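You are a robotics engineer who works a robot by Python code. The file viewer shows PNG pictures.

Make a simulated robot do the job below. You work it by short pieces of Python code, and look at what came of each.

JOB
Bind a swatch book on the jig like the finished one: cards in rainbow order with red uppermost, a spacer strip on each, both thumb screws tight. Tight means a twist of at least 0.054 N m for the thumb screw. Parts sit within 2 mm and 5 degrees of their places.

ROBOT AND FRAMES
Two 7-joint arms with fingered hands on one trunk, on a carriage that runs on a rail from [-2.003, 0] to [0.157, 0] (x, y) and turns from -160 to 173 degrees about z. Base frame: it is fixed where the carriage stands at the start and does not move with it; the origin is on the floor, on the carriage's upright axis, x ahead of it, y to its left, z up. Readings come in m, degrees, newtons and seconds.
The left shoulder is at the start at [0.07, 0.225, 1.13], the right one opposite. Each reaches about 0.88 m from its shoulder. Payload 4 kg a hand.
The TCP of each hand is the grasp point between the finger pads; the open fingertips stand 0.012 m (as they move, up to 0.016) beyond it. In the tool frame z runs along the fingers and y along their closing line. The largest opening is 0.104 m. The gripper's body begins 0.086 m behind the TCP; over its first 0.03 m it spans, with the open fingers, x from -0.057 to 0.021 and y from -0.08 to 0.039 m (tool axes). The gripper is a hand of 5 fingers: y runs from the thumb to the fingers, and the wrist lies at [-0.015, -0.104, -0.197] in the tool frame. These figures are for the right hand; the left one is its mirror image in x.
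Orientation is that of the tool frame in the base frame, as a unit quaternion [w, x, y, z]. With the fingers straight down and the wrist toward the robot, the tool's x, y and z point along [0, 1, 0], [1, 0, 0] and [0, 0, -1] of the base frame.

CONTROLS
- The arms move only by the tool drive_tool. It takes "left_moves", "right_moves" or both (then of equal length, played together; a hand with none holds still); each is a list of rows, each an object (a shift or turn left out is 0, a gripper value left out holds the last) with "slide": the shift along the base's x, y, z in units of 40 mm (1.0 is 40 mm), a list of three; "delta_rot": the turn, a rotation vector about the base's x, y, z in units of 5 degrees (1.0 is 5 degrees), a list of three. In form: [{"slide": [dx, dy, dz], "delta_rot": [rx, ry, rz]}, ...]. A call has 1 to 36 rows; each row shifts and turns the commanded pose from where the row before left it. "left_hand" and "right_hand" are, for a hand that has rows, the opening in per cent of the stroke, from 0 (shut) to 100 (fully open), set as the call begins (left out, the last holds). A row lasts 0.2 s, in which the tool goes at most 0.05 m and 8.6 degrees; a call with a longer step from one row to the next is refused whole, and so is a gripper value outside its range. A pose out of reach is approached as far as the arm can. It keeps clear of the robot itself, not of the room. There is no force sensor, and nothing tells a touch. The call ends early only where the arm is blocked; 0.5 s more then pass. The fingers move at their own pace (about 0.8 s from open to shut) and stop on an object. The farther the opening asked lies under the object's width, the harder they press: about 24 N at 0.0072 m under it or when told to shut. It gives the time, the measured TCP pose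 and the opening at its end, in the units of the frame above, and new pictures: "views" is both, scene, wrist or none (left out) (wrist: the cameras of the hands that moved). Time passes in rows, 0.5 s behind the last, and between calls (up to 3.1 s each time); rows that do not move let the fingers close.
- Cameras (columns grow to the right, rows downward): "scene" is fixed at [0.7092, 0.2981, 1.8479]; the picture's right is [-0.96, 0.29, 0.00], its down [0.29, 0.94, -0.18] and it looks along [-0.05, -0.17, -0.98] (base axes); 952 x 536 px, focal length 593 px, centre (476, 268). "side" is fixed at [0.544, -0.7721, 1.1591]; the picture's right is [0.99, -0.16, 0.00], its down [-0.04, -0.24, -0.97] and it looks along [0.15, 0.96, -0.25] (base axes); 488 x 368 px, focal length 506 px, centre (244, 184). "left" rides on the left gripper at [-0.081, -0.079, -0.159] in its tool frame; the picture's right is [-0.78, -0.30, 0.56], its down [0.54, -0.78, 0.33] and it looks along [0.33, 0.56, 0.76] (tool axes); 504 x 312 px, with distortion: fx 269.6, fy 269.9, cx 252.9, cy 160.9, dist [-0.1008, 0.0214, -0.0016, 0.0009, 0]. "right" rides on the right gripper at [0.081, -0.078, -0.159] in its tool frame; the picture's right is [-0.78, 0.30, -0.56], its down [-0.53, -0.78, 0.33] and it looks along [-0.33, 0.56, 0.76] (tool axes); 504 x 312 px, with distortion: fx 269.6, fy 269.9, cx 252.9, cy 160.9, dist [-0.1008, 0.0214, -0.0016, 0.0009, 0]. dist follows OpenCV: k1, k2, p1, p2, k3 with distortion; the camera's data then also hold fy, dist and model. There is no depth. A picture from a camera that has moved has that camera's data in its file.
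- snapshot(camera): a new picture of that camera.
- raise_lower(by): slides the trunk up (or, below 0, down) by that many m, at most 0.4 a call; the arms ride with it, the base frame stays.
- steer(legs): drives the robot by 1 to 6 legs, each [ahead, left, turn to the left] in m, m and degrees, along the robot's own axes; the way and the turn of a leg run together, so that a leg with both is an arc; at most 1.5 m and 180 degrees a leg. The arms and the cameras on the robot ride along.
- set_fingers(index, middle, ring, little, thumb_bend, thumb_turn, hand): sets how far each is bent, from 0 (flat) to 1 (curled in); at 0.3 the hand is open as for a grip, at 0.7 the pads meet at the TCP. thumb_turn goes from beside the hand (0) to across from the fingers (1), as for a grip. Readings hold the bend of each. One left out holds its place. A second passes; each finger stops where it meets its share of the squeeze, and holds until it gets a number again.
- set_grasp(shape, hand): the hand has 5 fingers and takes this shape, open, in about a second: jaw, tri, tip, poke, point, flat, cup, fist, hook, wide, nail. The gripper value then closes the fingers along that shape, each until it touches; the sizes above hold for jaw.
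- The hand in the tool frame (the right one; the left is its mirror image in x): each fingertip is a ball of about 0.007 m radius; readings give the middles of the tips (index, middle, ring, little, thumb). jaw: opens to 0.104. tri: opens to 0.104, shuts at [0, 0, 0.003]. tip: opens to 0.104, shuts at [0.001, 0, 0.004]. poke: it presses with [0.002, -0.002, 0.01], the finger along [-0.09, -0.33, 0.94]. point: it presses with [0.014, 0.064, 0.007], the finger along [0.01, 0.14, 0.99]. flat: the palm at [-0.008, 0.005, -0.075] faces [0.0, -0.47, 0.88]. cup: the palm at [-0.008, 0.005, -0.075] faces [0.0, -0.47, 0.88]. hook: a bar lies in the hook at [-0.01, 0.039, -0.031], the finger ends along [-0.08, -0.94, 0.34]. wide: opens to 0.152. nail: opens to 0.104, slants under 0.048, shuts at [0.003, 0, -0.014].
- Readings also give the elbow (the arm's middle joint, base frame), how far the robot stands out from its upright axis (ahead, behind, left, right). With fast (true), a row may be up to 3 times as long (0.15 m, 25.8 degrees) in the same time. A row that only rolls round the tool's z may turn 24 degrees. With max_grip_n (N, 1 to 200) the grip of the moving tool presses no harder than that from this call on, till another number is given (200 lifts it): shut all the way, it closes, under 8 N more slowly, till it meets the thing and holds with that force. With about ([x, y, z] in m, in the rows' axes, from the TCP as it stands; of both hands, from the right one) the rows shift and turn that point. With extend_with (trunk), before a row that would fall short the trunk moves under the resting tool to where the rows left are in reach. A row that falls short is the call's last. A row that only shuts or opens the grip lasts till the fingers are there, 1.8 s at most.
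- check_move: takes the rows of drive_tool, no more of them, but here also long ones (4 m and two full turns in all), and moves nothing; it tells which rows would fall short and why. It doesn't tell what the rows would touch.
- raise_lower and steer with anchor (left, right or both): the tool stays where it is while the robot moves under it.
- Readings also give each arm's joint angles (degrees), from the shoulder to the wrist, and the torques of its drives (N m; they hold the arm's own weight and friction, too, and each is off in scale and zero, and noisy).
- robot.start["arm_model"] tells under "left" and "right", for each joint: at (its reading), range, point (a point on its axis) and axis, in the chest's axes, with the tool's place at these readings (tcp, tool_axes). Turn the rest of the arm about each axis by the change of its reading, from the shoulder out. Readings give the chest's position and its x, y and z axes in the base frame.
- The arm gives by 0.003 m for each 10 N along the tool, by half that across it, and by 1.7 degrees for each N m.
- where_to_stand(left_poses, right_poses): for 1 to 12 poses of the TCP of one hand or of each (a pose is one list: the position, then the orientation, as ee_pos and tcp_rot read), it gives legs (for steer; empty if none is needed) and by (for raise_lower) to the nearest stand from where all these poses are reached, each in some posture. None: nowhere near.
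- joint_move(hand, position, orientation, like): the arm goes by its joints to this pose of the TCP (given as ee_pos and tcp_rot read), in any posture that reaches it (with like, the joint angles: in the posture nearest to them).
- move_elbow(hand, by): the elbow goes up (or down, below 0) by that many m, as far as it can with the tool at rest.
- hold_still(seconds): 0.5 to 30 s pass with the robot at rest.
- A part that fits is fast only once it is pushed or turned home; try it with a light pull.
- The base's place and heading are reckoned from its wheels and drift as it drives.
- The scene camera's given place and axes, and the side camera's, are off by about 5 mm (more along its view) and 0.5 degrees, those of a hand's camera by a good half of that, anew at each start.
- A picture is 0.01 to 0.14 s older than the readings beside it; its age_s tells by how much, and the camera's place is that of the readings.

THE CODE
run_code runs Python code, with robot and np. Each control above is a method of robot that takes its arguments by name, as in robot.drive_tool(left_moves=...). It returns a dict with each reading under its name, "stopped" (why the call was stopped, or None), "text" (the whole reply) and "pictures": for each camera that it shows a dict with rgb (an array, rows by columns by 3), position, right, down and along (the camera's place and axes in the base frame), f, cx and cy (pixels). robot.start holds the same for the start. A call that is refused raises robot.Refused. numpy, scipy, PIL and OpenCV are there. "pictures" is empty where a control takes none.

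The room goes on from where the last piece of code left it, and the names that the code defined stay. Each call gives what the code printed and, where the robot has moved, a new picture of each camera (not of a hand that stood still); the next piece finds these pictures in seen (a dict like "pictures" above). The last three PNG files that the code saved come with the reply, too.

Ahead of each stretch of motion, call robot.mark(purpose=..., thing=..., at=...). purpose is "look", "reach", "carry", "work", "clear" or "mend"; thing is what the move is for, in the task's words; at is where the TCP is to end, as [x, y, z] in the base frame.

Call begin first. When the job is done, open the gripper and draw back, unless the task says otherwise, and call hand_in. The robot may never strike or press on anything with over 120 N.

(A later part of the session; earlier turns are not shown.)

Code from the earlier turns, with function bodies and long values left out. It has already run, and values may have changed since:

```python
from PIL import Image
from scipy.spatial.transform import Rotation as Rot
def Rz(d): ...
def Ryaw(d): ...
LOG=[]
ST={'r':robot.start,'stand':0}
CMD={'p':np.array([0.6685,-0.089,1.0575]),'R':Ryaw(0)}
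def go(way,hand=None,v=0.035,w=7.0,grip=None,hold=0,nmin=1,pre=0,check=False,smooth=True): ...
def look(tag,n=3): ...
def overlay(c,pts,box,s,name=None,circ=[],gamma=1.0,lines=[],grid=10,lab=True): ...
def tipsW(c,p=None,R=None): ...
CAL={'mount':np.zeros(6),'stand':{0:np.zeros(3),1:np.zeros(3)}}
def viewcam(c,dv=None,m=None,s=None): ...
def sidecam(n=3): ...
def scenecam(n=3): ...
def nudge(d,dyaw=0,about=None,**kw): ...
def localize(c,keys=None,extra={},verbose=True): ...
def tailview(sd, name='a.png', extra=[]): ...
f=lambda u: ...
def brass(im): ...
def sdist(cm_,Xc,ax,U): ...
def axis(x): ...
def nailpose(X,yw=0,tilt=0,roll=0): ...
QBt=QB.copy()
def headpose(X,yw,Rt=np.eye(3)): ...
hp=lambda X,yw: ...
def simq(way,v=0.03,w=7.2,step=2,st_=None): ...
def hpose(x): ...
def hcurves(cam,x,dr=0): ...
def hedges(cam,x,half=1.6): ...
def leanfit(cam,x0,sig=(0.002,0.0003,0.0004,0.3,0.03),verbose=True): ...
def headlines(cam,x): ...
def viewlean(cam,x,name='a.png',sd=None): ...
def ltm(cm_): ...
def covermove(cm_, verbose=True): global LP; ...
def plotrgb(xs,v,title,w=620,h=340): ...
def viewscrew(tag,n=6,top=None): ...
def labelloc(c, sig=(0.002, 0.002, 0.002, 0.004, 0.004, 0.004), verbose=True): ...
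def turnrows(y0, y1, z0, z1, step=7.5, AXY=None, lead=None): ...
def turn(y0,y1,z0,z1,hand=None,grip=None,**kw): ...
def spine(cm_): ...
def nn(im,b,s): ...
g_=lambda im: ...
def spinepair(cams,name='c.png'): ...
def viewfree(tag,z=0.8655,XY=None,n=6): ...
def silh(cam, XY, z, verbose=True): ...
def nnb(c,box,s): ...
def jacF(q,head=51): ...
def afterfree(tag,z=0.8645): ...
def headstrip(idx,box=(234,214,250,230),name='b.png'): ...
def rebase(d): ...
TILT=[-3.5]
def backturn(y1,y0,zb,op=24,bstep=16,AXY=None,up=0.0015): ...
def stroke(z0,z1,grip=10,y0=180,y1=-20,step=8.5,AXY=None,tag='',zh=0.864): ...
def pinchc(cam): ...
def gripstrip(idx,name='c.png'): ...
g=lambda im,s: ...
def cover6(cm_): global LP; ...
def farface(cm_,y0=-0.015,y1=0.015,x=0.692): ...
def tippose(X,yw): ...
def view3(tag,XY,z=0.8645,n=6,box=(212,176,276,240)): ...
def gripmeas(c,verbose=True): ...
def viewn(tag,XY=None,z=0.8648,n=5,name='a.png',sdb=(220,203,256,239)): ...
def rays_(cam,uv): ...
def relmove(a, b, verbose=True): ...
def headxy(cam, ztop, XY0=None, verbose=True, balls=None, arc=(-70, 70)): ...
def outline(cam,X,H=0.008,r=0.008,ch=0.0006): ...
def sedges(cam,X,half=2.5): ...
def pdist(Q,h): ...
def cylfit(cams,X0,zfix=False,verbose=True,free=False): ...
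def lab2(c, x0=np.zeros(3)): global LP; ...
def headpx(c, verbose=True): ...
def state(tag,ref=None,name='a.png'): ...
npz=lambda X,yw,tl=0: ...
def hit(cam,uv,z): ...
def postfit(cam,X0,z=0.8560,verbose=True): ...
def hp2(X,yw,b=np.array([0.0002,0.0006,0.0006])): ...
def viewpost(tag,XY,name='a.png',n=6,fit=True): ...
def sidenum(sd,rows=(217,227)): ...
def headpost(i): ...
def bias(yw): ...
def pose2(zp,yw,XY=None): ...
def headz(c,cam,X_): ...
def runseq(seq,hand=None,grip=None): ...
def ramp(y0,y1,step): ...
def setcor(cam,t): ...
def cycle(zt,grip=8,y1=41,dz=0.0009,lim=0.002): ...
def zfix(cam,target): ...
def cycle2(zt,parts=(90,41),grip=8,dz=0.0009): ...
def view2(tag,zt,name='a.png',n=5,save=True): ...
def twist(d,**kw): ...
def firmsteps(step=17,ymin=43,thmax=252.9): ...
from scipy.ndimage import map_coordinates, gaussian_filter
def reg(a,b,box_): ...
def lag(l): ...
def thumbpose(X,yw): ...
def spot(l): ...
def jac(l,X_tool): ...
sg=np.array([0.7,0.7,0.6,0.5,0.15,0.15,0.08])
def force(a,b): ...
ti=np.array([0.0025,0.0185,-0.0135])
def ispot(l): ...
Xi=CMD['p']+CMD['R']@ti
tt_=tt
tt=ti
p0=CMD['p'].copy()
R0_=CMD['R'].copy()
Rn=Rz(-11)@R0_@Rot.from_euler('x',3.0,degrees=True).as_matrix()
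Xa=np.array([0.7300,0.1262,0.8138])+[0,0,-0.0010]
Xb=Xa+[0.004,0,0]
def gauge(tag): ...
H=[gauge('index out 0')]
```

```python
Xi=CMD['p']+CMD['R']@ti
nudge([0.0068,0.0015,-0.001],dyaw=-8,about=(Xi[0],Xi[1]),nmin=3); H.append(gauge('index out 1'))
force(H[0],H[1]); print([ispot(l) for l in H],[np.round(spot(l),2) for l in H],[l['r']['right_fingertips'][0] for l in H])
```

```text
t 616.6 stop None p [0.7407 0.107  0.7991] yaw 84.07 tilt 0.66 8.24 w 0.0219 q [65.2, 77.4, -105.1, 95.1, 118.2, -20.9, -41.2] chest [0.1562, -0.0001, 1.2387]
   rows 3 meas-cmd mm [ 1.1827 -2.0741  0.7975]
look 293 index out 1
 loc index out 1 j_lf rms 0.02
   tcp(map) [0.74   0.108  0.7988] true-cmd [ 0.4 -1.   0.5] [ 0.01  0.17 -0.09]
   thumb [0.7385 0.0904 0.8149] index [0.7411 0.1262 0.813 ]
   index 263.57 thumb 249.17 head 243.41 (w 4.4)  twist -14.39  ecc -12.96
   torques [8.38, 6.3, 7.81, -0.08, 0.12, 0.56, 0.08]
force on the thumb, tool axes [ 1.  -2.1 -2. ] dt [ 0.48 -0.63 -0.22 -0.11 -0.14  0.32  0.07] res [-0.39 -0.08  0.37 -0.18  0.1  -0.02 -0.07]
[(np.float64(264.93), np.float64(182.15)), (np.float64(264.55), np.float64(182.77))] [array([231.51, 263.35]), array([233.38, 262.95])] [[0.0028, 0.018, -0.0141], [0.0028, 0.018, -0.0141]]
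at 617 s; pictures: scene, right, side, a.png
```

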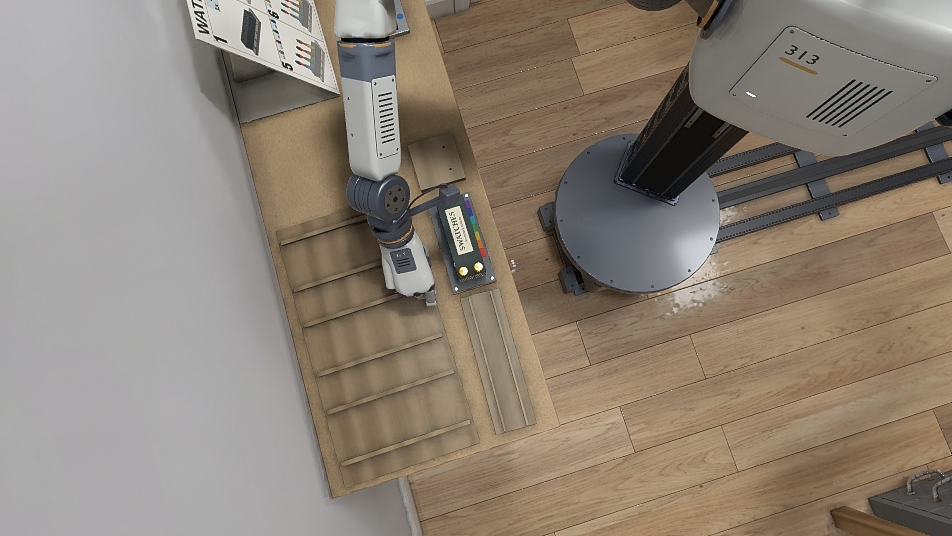

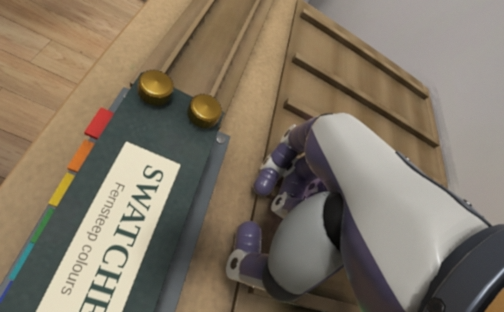

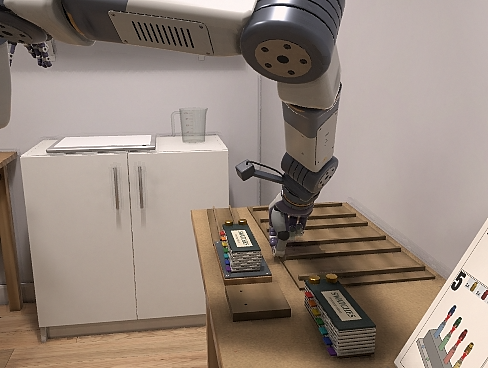

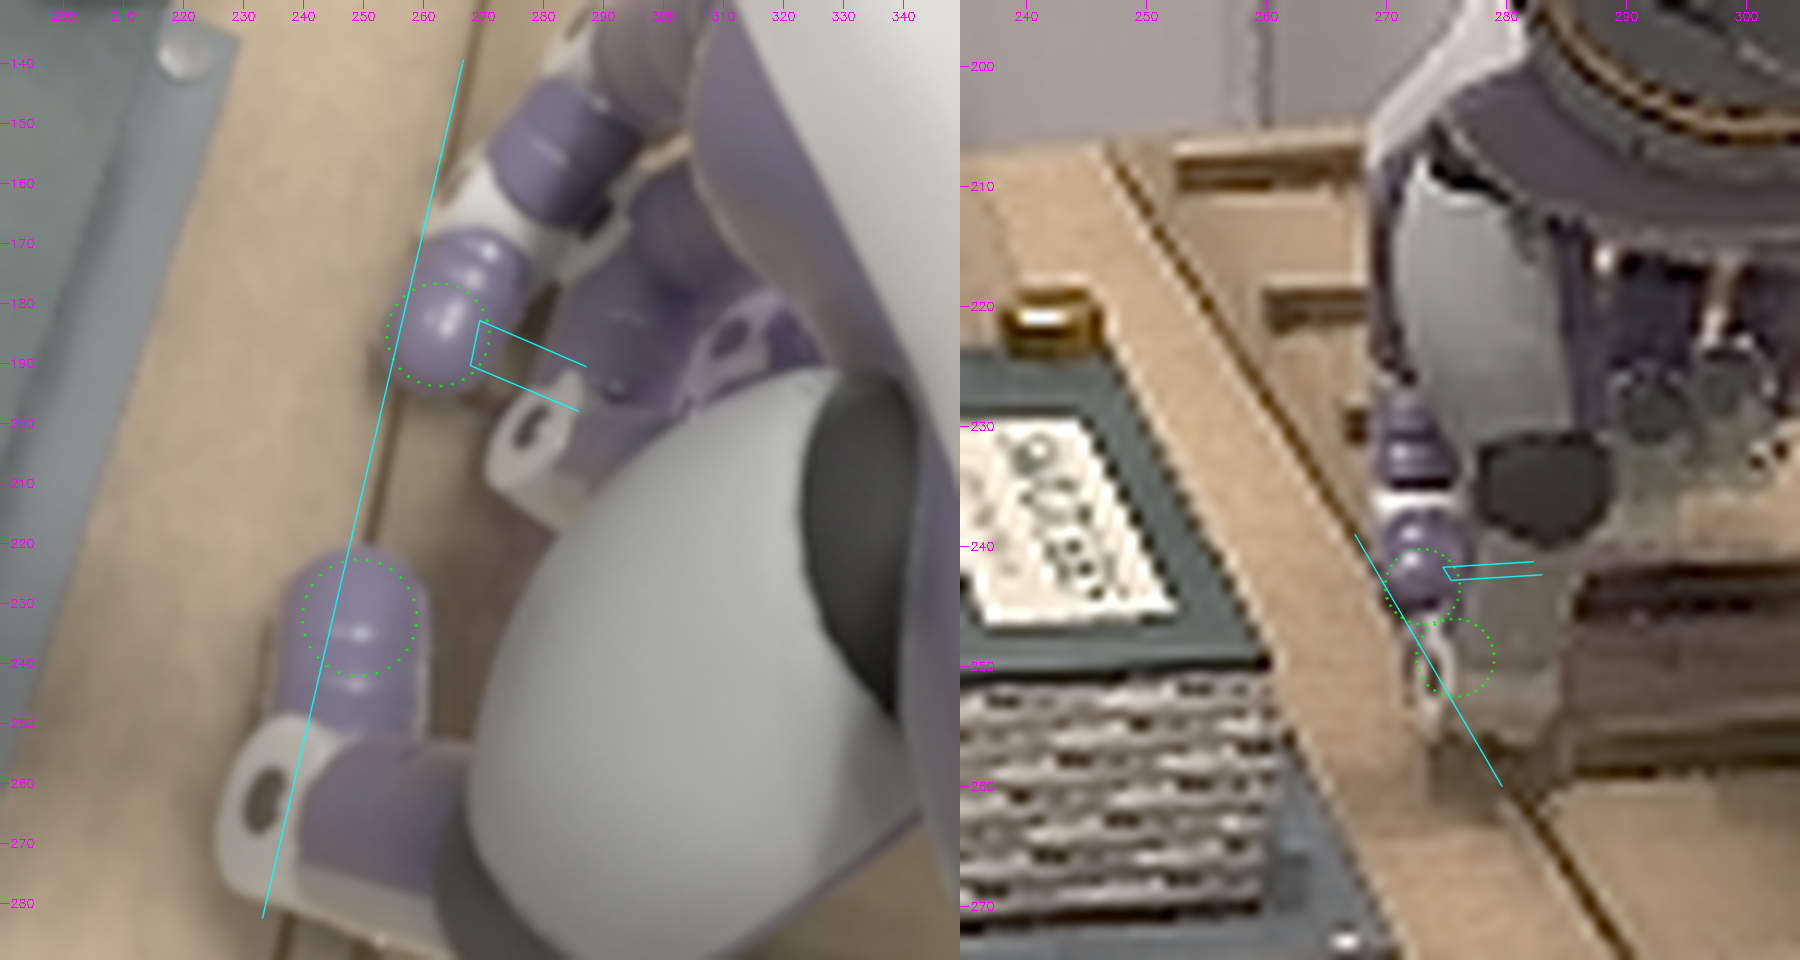

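```python
p0=CMD['p'].copy(); R0_=CMD['R'].copy()
Rn=Rot.from_euler('y',22,degrees=True).as_matrix()@Ryaw(90)@Rot.from_euler('x',10,degrees=True).as_matrix()
Xa=np.array([0.7195,0.127,0.8150]); Xb=np.array([0.7220,0.127,0.8110])
# lowest points of the other fingers
for nm,v in dict(thumb=[0.0025,-0.0188,-0.0151],knuckle=[0.0025,-0.033,-0.015],middle=[-0.008,-0.004,-0.047],little=[-0.036,-0.008,-0.06],little_pip=[-0.045,0.02,-0.06]).items(): print(nm,np.round(Xb+Rn@(np.array(v)-ti),4))
way=[(p0+[-0.008,0,0.002],R0_),(Xa-Rn@ti,Rn),(Xb-Rn@ti,Rn)]
go(way,check=True)
```

```text
thumb [0.725  0.0905 0.8185]
knuckle [0.7259 0.0765 0.8207]
middle [0.7456 0.1107 0.8413]
little [0.7766 0.109  0.8433]
little_pip [0.7831 0.1366 0.8354]
every row is in reach
right fingertips at the last pose, as now bent (base frame): [[0.723, 0.126, 0.813], [0.748, 0.109, 0.842], [0.766, 0.108, 0.844], [0.779, 0.107, 0.846], [0.726, 0.09, 0.819]]
at 617 s; pictures: scene, side
```

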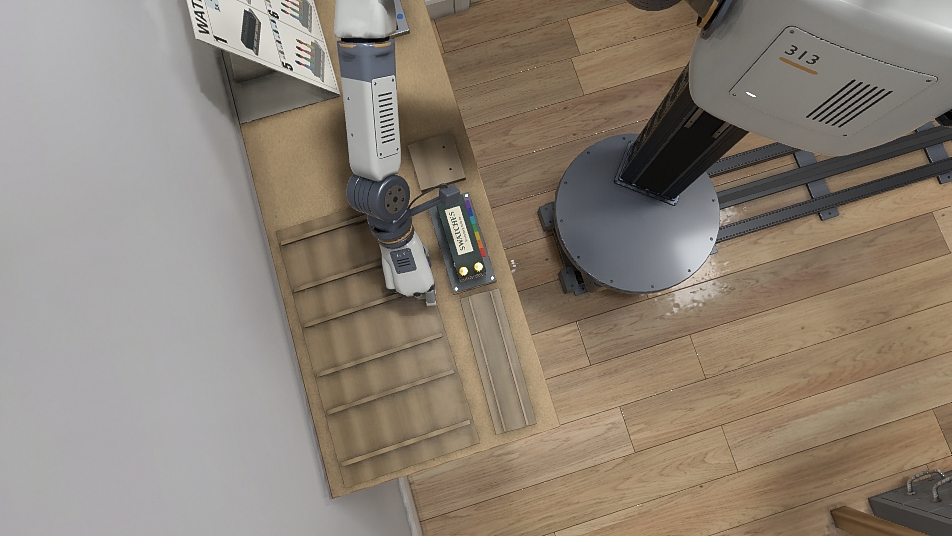

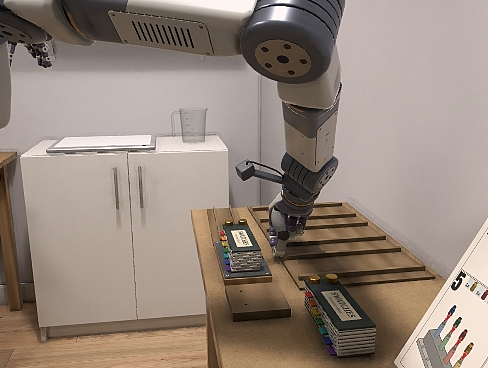

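```python
robot.mark(purpose='look',thing='thumb screws (gauge the twist: the index on the table top)',at=[float(v) for v in Xb-Rn@ti])
go(way,v=0.02)
def gauge(tag):
    c=look(tag,n=6); k=localize(c); T=np.array(tipsW(c,k['tp'],k['tR'])); print('   thumb',np.round(T[4],4),'index',np.round(T[0],4)); gripmeas(c); sd=sidecam(6); c['sd']=sd; print('   torques',c['r']['right_joint torques'])
    a=overlay(k,{},(190,130,350,290),6,None,[(T[j],0.006) for j in(0,4)],gamma=0.6)
    b=overlay(sd,{},(235,195,305,275),12,None,[(T[j],0.006) for j in(0,4)],gamma=0.7); Image.fromarray(np.hstack([a,b])).save('a.png'); return c
H=[gauge('table 0')]
nudge([0.003,0,-0.009],nmin=3); H.append(gauge('table 1'))
force(H[0],H[1]); print([ispot(l) for l in H],[np.round(spot(l),2) for l in H],[l['r']['right_fingertips'][0] for l in H])
```

```text
t 618.3 stop None p [0.7207 0.1061 0.8038] yaw 93.74 tilt 8.73 22.61 w 0.023 q [64.9, 70.6, -101.0, 83.5, 129.1, -44.9, -47.9] chest [0.1561, 0.0003, 1.2386]
   rows 7 meas-cmd mm [ 0.159  -0.3368  3.0848]
look 294 table 0
 loc table 0 j_lf rms 0.02
   tcp(map) [0.7207 0.1066 0.8028] true-cmd [0.2 0.1 2.1] [ 0.36  0.18 -0.04]
   thumb [0.7258 0.0904 0.8196] index [0.7231 0.1283 0.814 ]
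   index 263.35 thumb 247.78 head 237.38 (w 0.6)  twist -15.57  ecc -18.19
   torques [8.02, 5.58, 6.65, -0.59, 0.14, 0.16, 0.05]
t 619.4 stop None p [0.7241 0.1097 0.8009] yaw 93.85 tilt 8.04 21.31 w 0.0231 q [64.2, 70.1, -100.4, 82.6, 129.4, -44.1, -49.4] chest [0.153, -0.0002, 1.2389]
   rows 3 meas-cmd mm [0.559  3.2632 9.1848]
look 295 table 1
 loc table 1 j_lf rms 0.06
   tcp(map) [0.724  0.1107 0.7984] true-cmd [0.5 4.3 6.7] [ 0.91 -0.6   0.14]
   thumb [0.729  0.0944 0.8151] index [0.7261 0.1323 0.8098]
   index 263.44 thumb 247.86 head 240.81 (w 1.2)  twist -15.58  ecc -14.84
   torques [4.49, 6.15, -0.14, -2.44, -1.38, 0.14, 0.16]
force on the thumb, tool axes [  5.    0.8 -11.3] dt [-3.53  0.57 -6.79 -1.85 -1.52 -0.02  0.11] res [-1.83  0.02  2.14  0.15  0.01 -0.03 -0.3 ]
[(np.float64(263.54), np.float64(182.59)), (np.float64(263.73), np.float64(182.35))] [array([233.03, 264.59]), array([232.94, 264.66])] [[0.002, 0.0195, -0.0147], [0.002, 0.0195, -0.0147]]
at 619 s; pictures: scene, right, side, a.png
```

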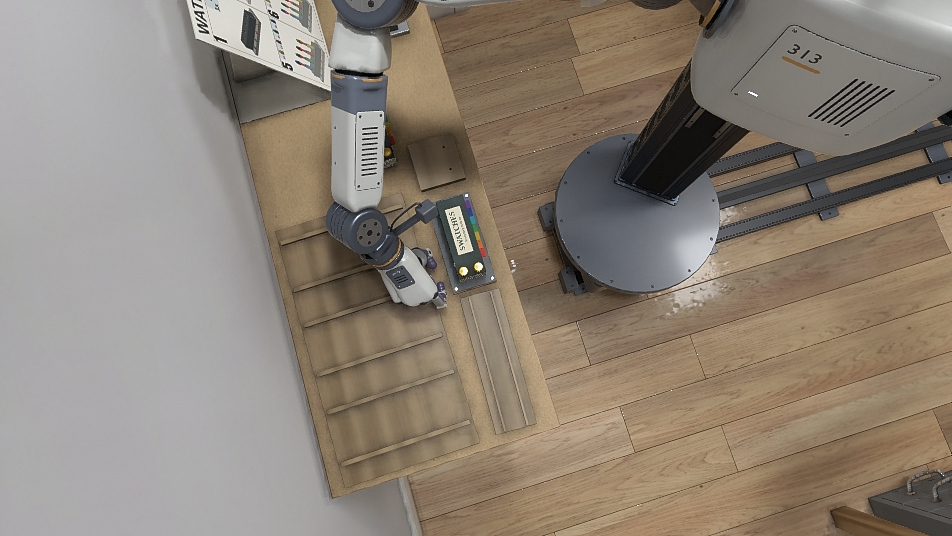

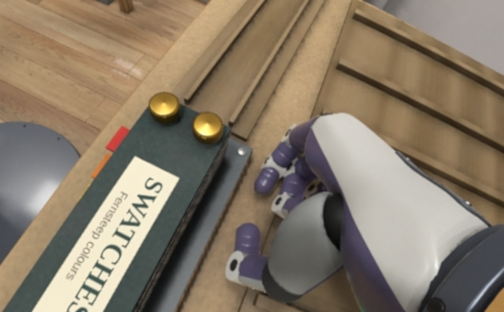

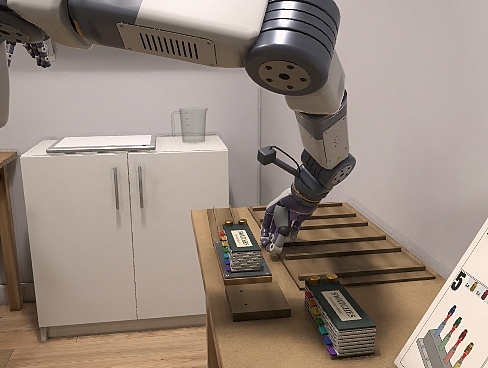

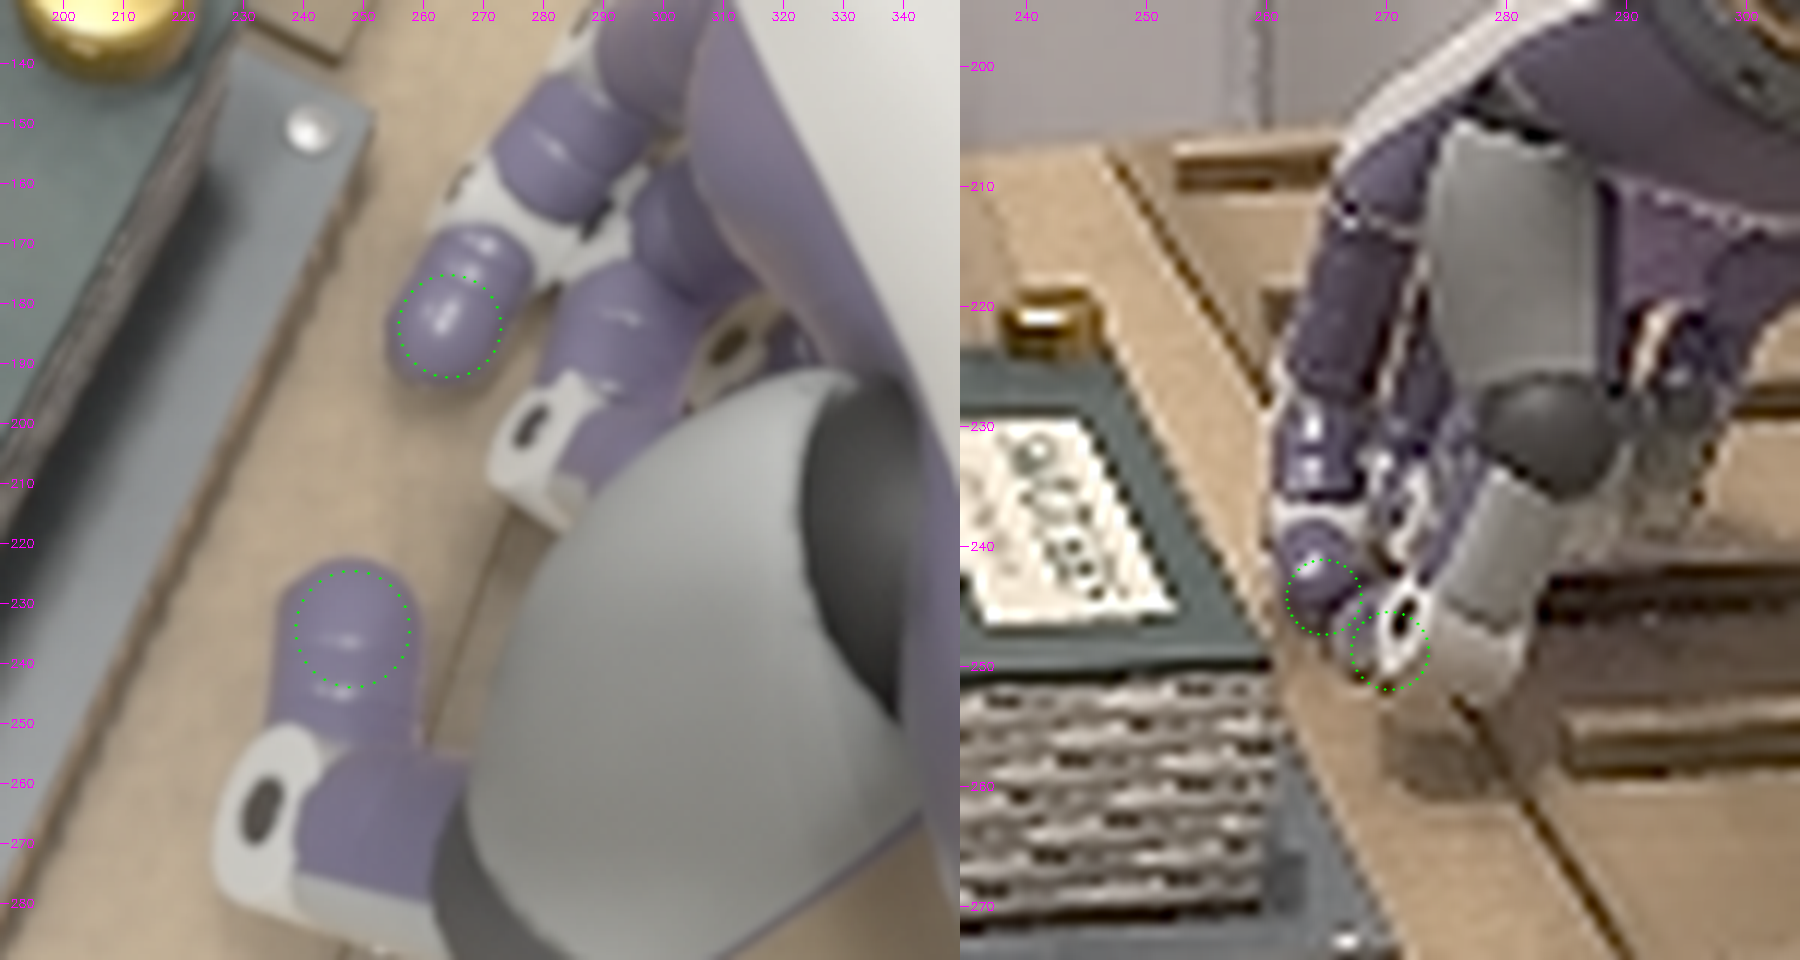

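```python
dt=np.array(H[1]['r']['right_joint torques'])-np.array(H[0]['r']['right_joint torques'])
k=viewcam(H[1])
for nm,v in dict(index=ti,thumbk=[-0.006,-0.033,-0.009],little_pip=[-0.045,0.02,-0.055],little_dip=[-0.04,0.0,-0.045],ring=[-0.028,0.015,-0.04]).items():
    J=jac(H[1],np.array(v)); F=np.linalg.lstsq(J/sg[:,None],-dt/sg,rcond=None)[0]; res=(-J@F-dt); print(nm,np.round(k['tR']@F,1),'chi2 %.1f'%np.sum((res/sg)**2),np.round(res,2))
sd=sidecam(12); sc=scenecam(8)
a=overlay(sd,{},(250,205,315,270),14,None,gamma=0.55); b=overlay(sc,{},(375,245,465,335),10,None,gamma=0.7)
Image.fromarray(np.hstack([a[:900],b[:900]])).save('a.png'); print(H[1]['r']['right_fingertips']); print(np.round(tipsW(H[1],k['tp'],k['tR']),4))
```

```text
index [-0.7  2.6 12.1] chi2 33.8 [-1.83  0.02  2.14  0.15  0.01 -0.03 -0.3 ]
thumbk [ 0.2  4.4 11.2] chi2 52.5 [-1.98  0.45  2.1   0.53  0.25 -0.22 -0.41]
little_pip [-3.1  1.4 14.4] chi2 37.0 [-2.35  0.04  1.82 -0.65  0.42  0.    0.21]
little_dip [-2.9  2.6 14.7] chi2 27.3 [-2.55  0.39  1.65 -0.68  0.3   0.03  0.03]
ring [-2.3  2.4 14. ] chi2 22.7 [-2.43  0.26  1.69 -0.5   0.18 -0.01 -0.  ]
[[0.002, 0.0195, -0.0147], [-0.0088, -0.0037, -0.0473], [-0.0244, -0.0078, -0.057], [-0.0362, -0.0089, -0.0622], [0.0016, -0.0189, -0.0145]]
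[[0.7261 0.1323 0.8098]
 [0.7494 0.1147 0.8392]
 [0.7677 0.1123 0.8431]
 [0.7806 0.1122 0.8437]
 [0.729  0.0944 0.8151]]
at 619 s; pictures: a.png
```

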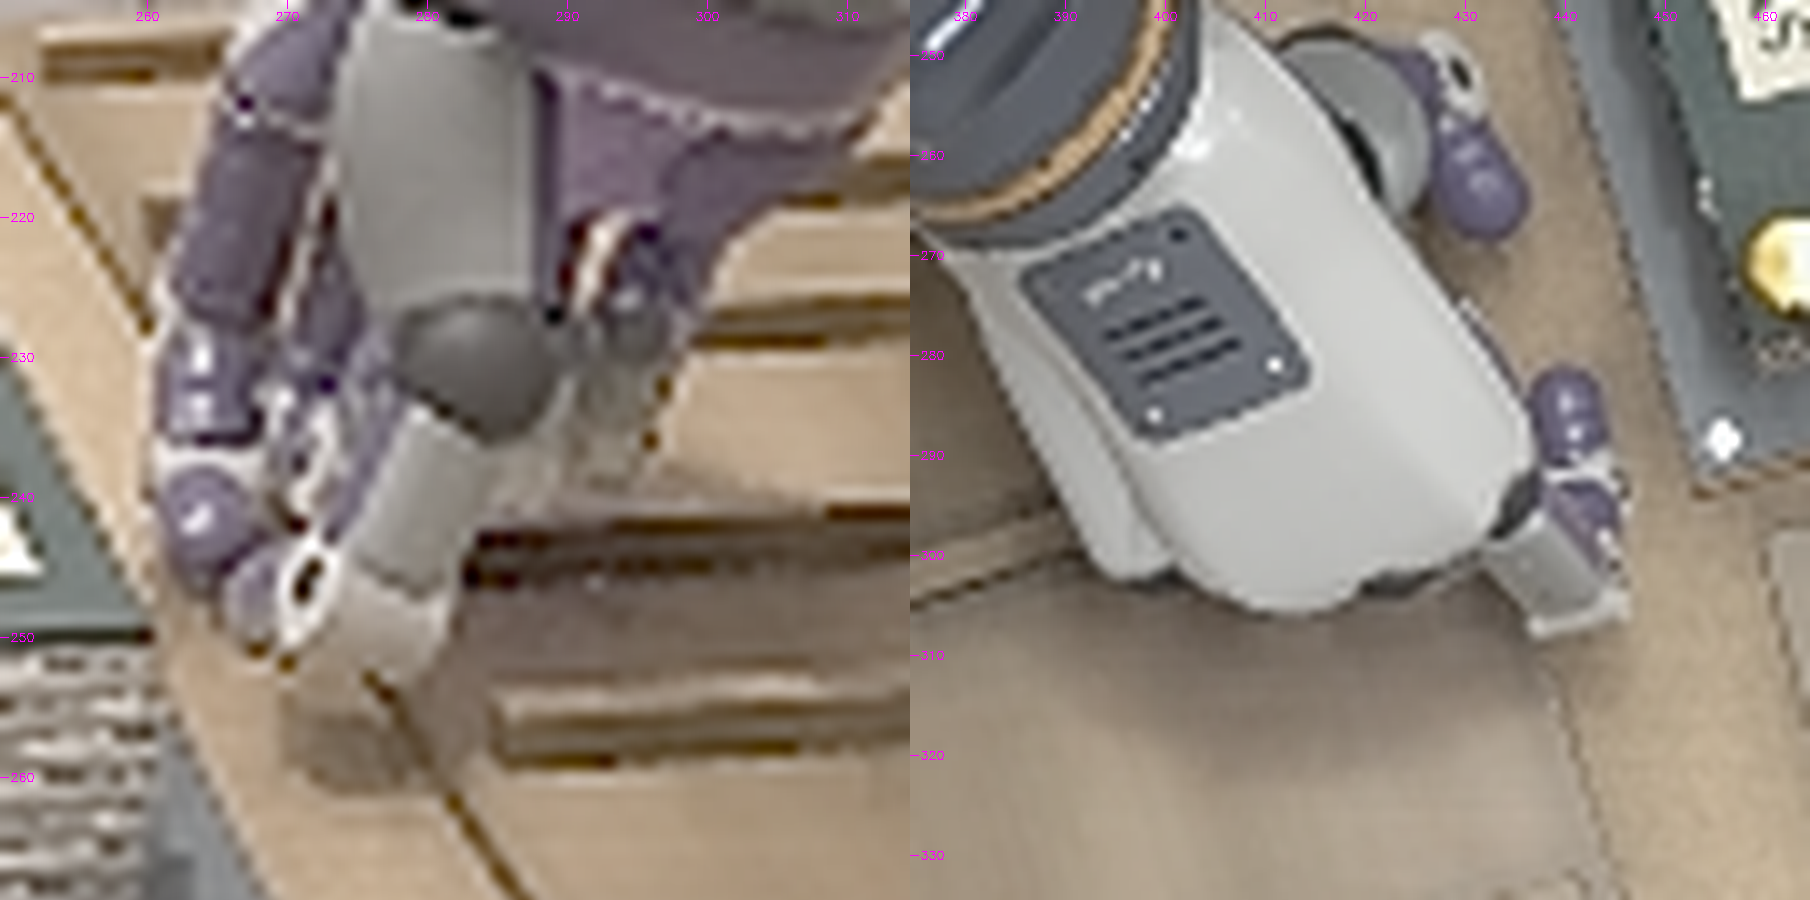

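```python
Rn=Rot.from_euler('y',19,degrees=True).as_matrix()@Ryaw(90)@Rot.from_euler('x',10,degrees=True).as_matrix()
p0=CMD['p'].copy(); R0_=CMD['R'].copy()
Xa=np.array([0.7185,0.165,0.8165]); Xb=np.array([0.7200,0.168,0.8110])
robot.mark(purpose='look',thing='thumb screws (gauge the twist: the index on the table top)',at=[float(v) for v in Xb-Rn@ti])
go([(p0+[-0.003,0,0.015],R0_),(Xa-Rn@ti,Rn),(Xb-Rn@ti,Rn)],v=0.02)
H=[gauge('table 0b')]
nudge([0.003,0,-0.008],nmin=3); H.append(gauge('table 1b'))
force(H[0],H[1]); print([ispot(l) for l in H],[np.round(spot(l),2) for l in H],[l['r']['right_fingertips'][0] for l in H])
```

```text
t 620.9 stop None p [0.7214 0.1453 0.801 ] yaw 93.41 tilt 9.66 19.48 w 0.0231 q [66.7, 66.2, -101.1, 83.3, 122.4, -42.4, -40.5] chest [0.1564, 0.0006, 1.2381]
   rows 5 meas-cmd mm [ 2.3187 -2.1368  0.347 ]
look 296 table 0b
 loc table 0b j_lf rms 0.04
   tcp(map) [0.7207 0.1451 0.8008] true-cmd [ 1.7 -2.4  0.2] [-0.11  0.1   0.03]
   thumb [0.725 0.129 0.818] index [0.7225 0.1668 0.8119]
   index 263.39 thumb 247.87 head 252.42 (w 1.3)  twist -15.53  ecc -3.21
   torques [10.67, 5.17, 8.18, -0.37, 0.41, 0.18, 0.06]
t 621.9 stop None p [0.7238 0.1457 0.7963] yaw 93.38 tilt 9.43 19.58 w 0.0224 q [66.9, 65.2, -102.5, 81.6, 124.4, -41.8, -42.5] chest [0.1563, -0.0003, 1.2391]
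   rows 3 meas-cmd mm [ 1.7187 -1.7368  3.647 ]
look 297 table 1b
 loc table 1b j_lf rms 0.03
   tcp(map) [0.7233 0.1467 0.7951] true-cmd [ 1.2 -0.8  2.4] [0.04 0.19 0.03]
   thumb [0.7276 0.1306 0.8122] index [0.7242 0.1661 0.8078]
   index 262.93 thumb 248.01 head 252.38 (w 1.3)  twist -14.92  ecc -3.08
   torques [9.55, 4.82, 6.11, -0.24, -0.08, 0.15, 0.0]
force on the thumb, tool axes [ 1.3 -0.8 -4.4] dt [-1.12 -0.35 -2.07  0.13 -0.49 -0.03 -0.06] res [-0.86  0.05  0.49 -0.41  0.1  -0.01  0.01]
[(np.float64(263.68), np.float64(182.59)), (np.float64(263.19), np.float64(183.62))] [array([232.94, 264.63]), array([233.01, 264.37])] [[0.002, 0.0195, -0.0147], [0.0033, 0.017, -0.0155]]
at 622 s; pictures: scene, right, side, a.png
```

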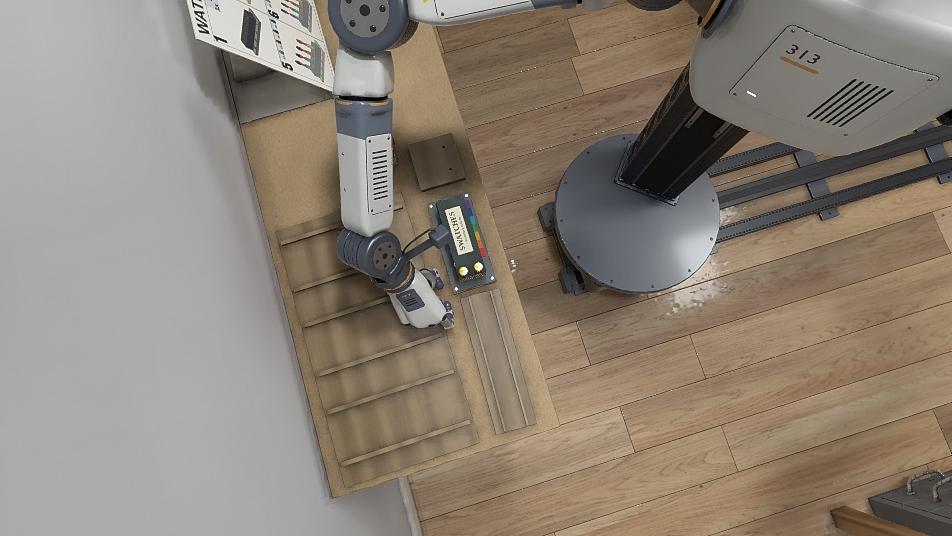

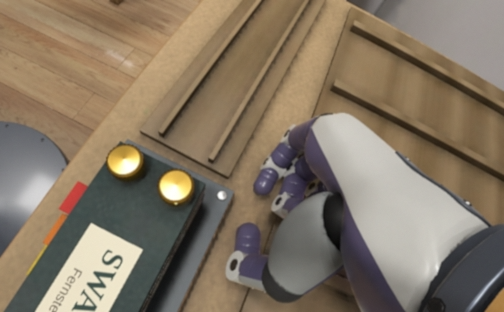

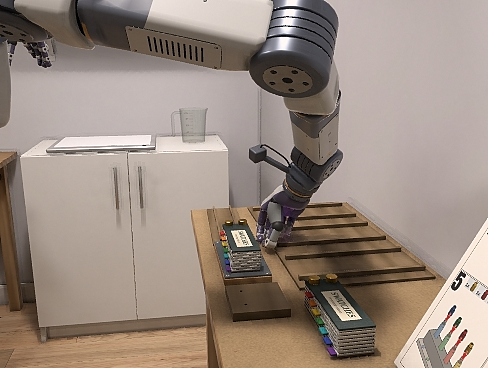

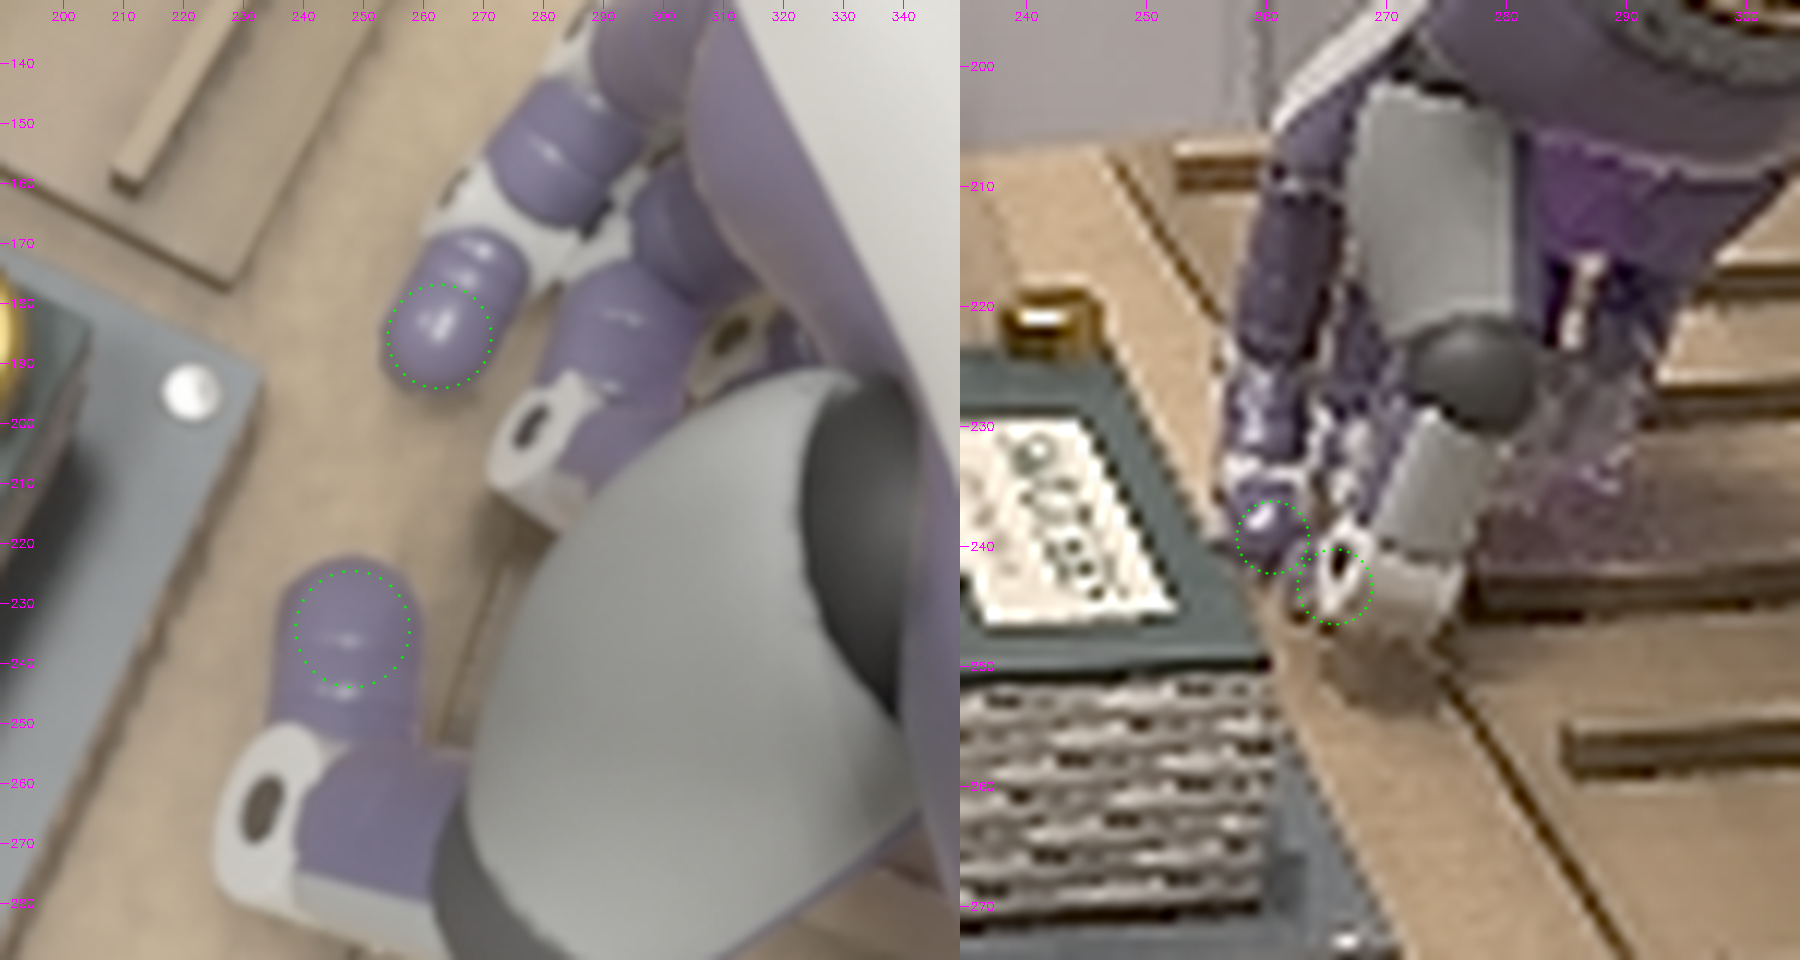

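```python
Xi=CMD['p']+CMD['R']@ti; Rn=CMD['R']@Rot.from_euler('x',4,degrees=True).as_matrix()
go([(Xi+[0.002,0,-0.0055]-Rn@ti,Rn),(Xi+[0.008,0,-0.006]-Rn@ti,Rn)],nmin=4); H.append(gauge('table 2b'))
F=force(H[0],H[2]); print(viewcam(H[2])['tR']@F); print([ispot(l) for l in H],[np.round(spot(l),2) for l in H],[l['r']['right_fingertips'][0] for l in H])
```

```text
t 623.2 stop None p [0.7303 0.1487 0.797 ] yaw 94.75 tilt 11.89 19.61 w 0.0208 q [68.1, 62.9, -102.9, 78.5, 123.1, -45.5, -41.5] chest [0.1528, -0.0008, 1.2392]
   rows 4 meas-cmd mm [-0.2563  1.9164  8.9675]
look 298 table 2b
 loc table 2b j_lf j_ln rms 0.36
   tcp(map) [0.729  0.148  0.7959] true-cmd [-1.6  1.2  7.8] [0.88 0.14 0.11]
   thumb [0.7336 0.1329 0.8138] index [0.7293 0.1671 0.806 ]
   index 261.95 thumb 248.30 head 242.76 (w 0.5)  twist -13.65  ecc -12.36
   torques [6.5, 4.78, 2.52, -3.11, -1.61, 0.96, 0.09]
force on the thumb, tool axes [  9.4  -4.3 -14.1] dt [-4.17 -0.39 -5.66 -2.74 -2.02  0.78  0.03] res [-1.56  0.64  1.05 -0.1   0.19  0.05 -0.24]
[-4.0494 -1.0262 16.9682]
[(np.float64(263.68), np.float64(182.59)), (np.float64(263.19), np.float64(183.62)), (np.float64(261.98), np.float64(184.66))] [array([232.94, 264.63]), array([233.01, 264.37]), array([233.06, 264.33])] [[0.002, 0.0195, -0.0147], [0.0033, 0.017, -0.0155], [0.0029, 0.0164, -0.0138]]
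at 623 s; pictures: scene, right, side, a.png
```

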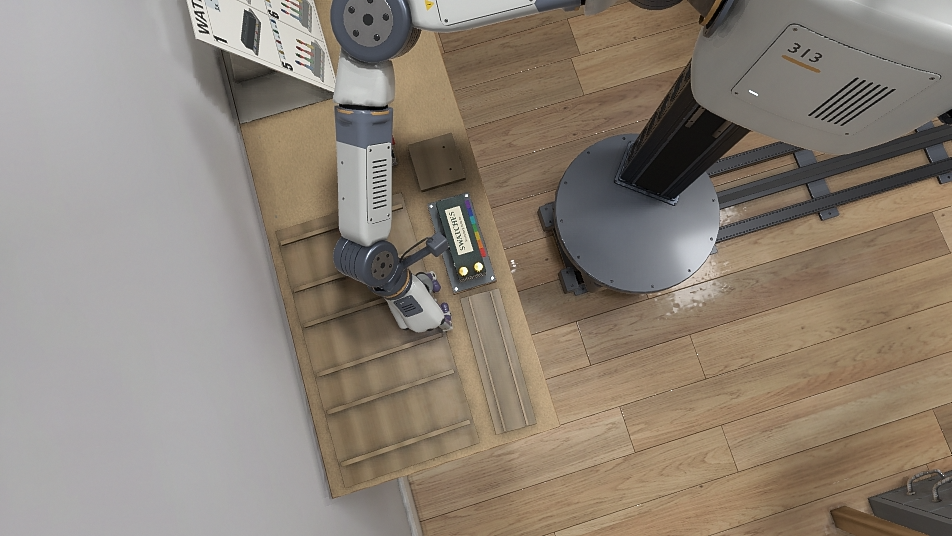

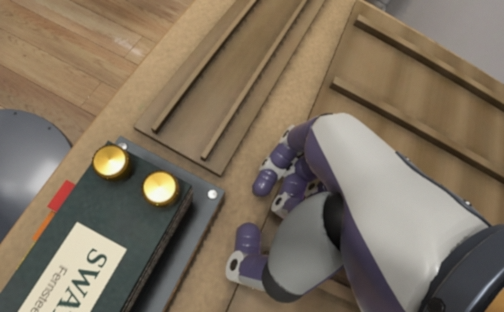

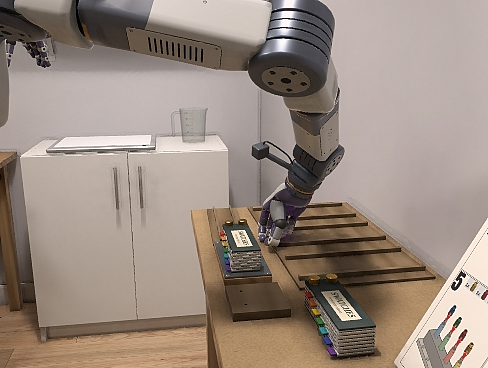

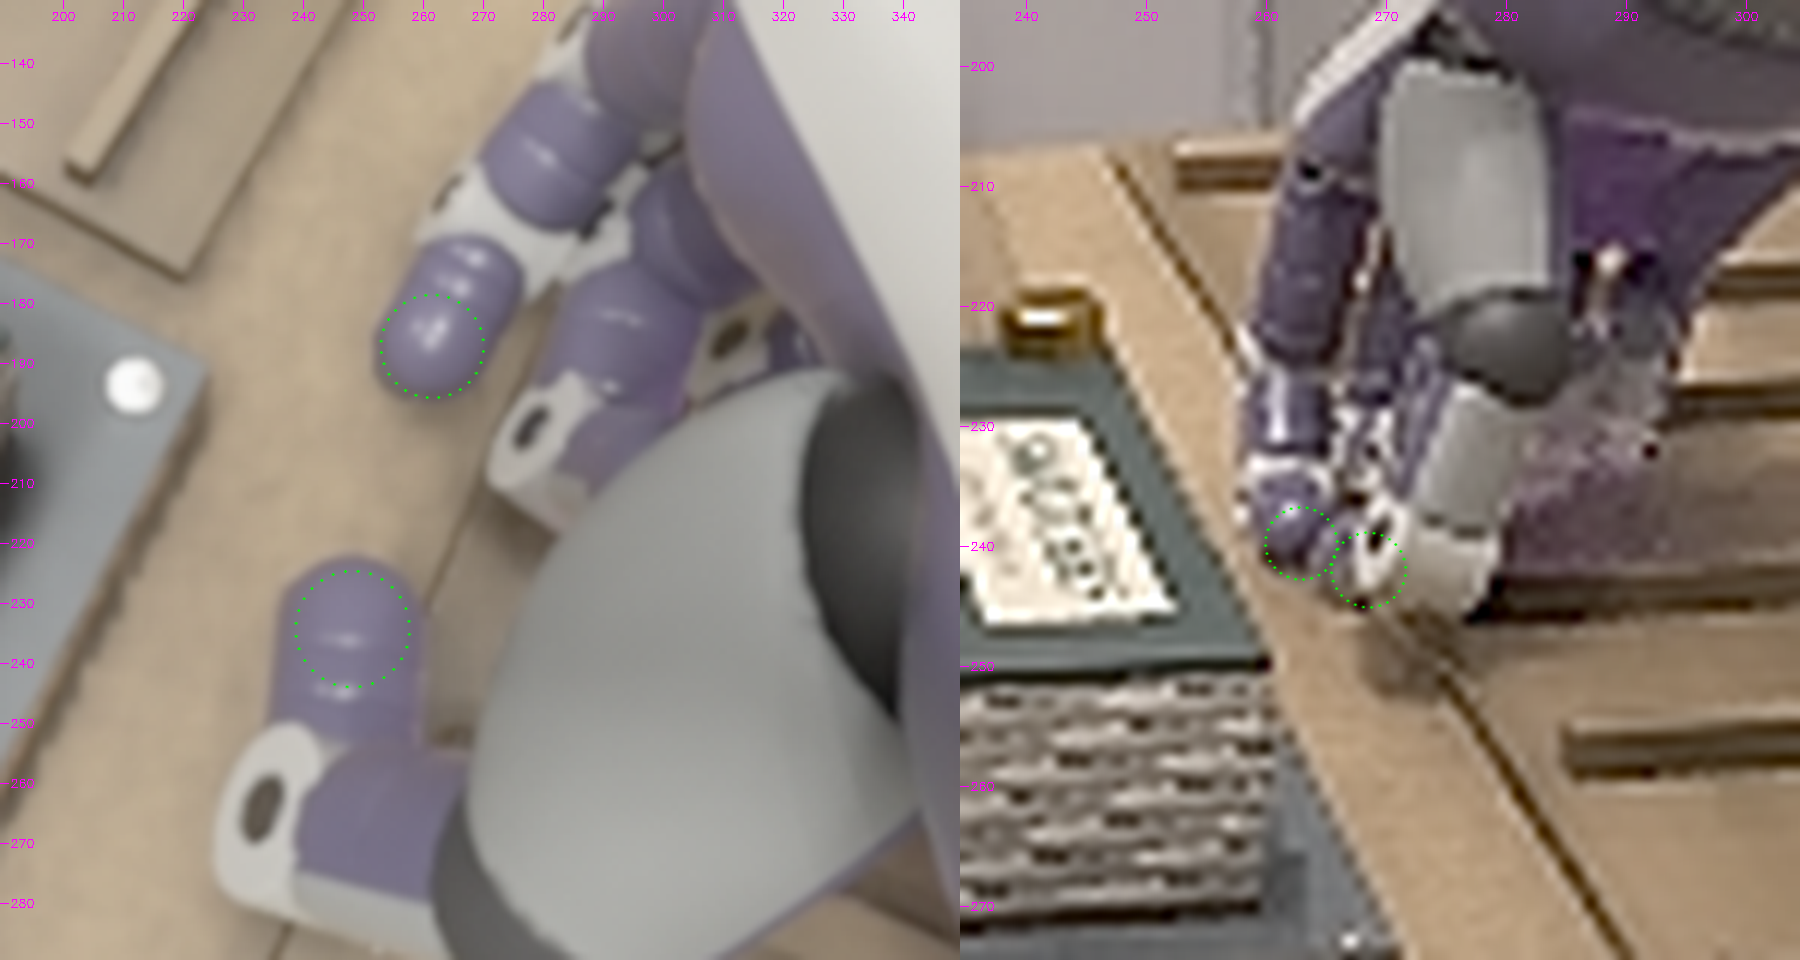

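```python
tt=tt_; TILT[0]=-2.0
sd=sidecam(14); tailview(sd,'a.png')
print(QBt, ST['stand'], CAL['stand'][ST['stand']])
print([(i,l['tag'],l['stand'],l['r']['right_joint angles']) for i,l in enumerate(LOG) if 'level' in l['tag'] or 'square' in l['tag'] or 'tail' in l['tag']])
```

```text
[0.0003 0.     0.0035] 3 [0. 0. 0.]
[(45, 'violet levelled', 2, [75.1, 61.6, -101.8, 123.0, 46.2, -86.4, 111.9]), (131, 'above tail', 3, [49.0, 96.0, -107.1, 138.3, -7.8, -59.9, 145.8]), (132, 'level 1', 3, [48.0, 93.4, -108.1, 136.0, -9.8, -60.4, 148.1]), (133, 'level 1 shut', 3, [48.0, 93.5, -108.1, 136.0, -9.8, -60.4, 148.1]), (134, 'level 2', 3, [48.4, 94.5, -107.3, 136.4, -8.5, -59.6, 146.8]), (135, 'level shut 2', 3, [48.4, 94.5, -107.2, 136.4, -8.5, -59.6, 146.9])]
at 623 s; pictures: a.png
```

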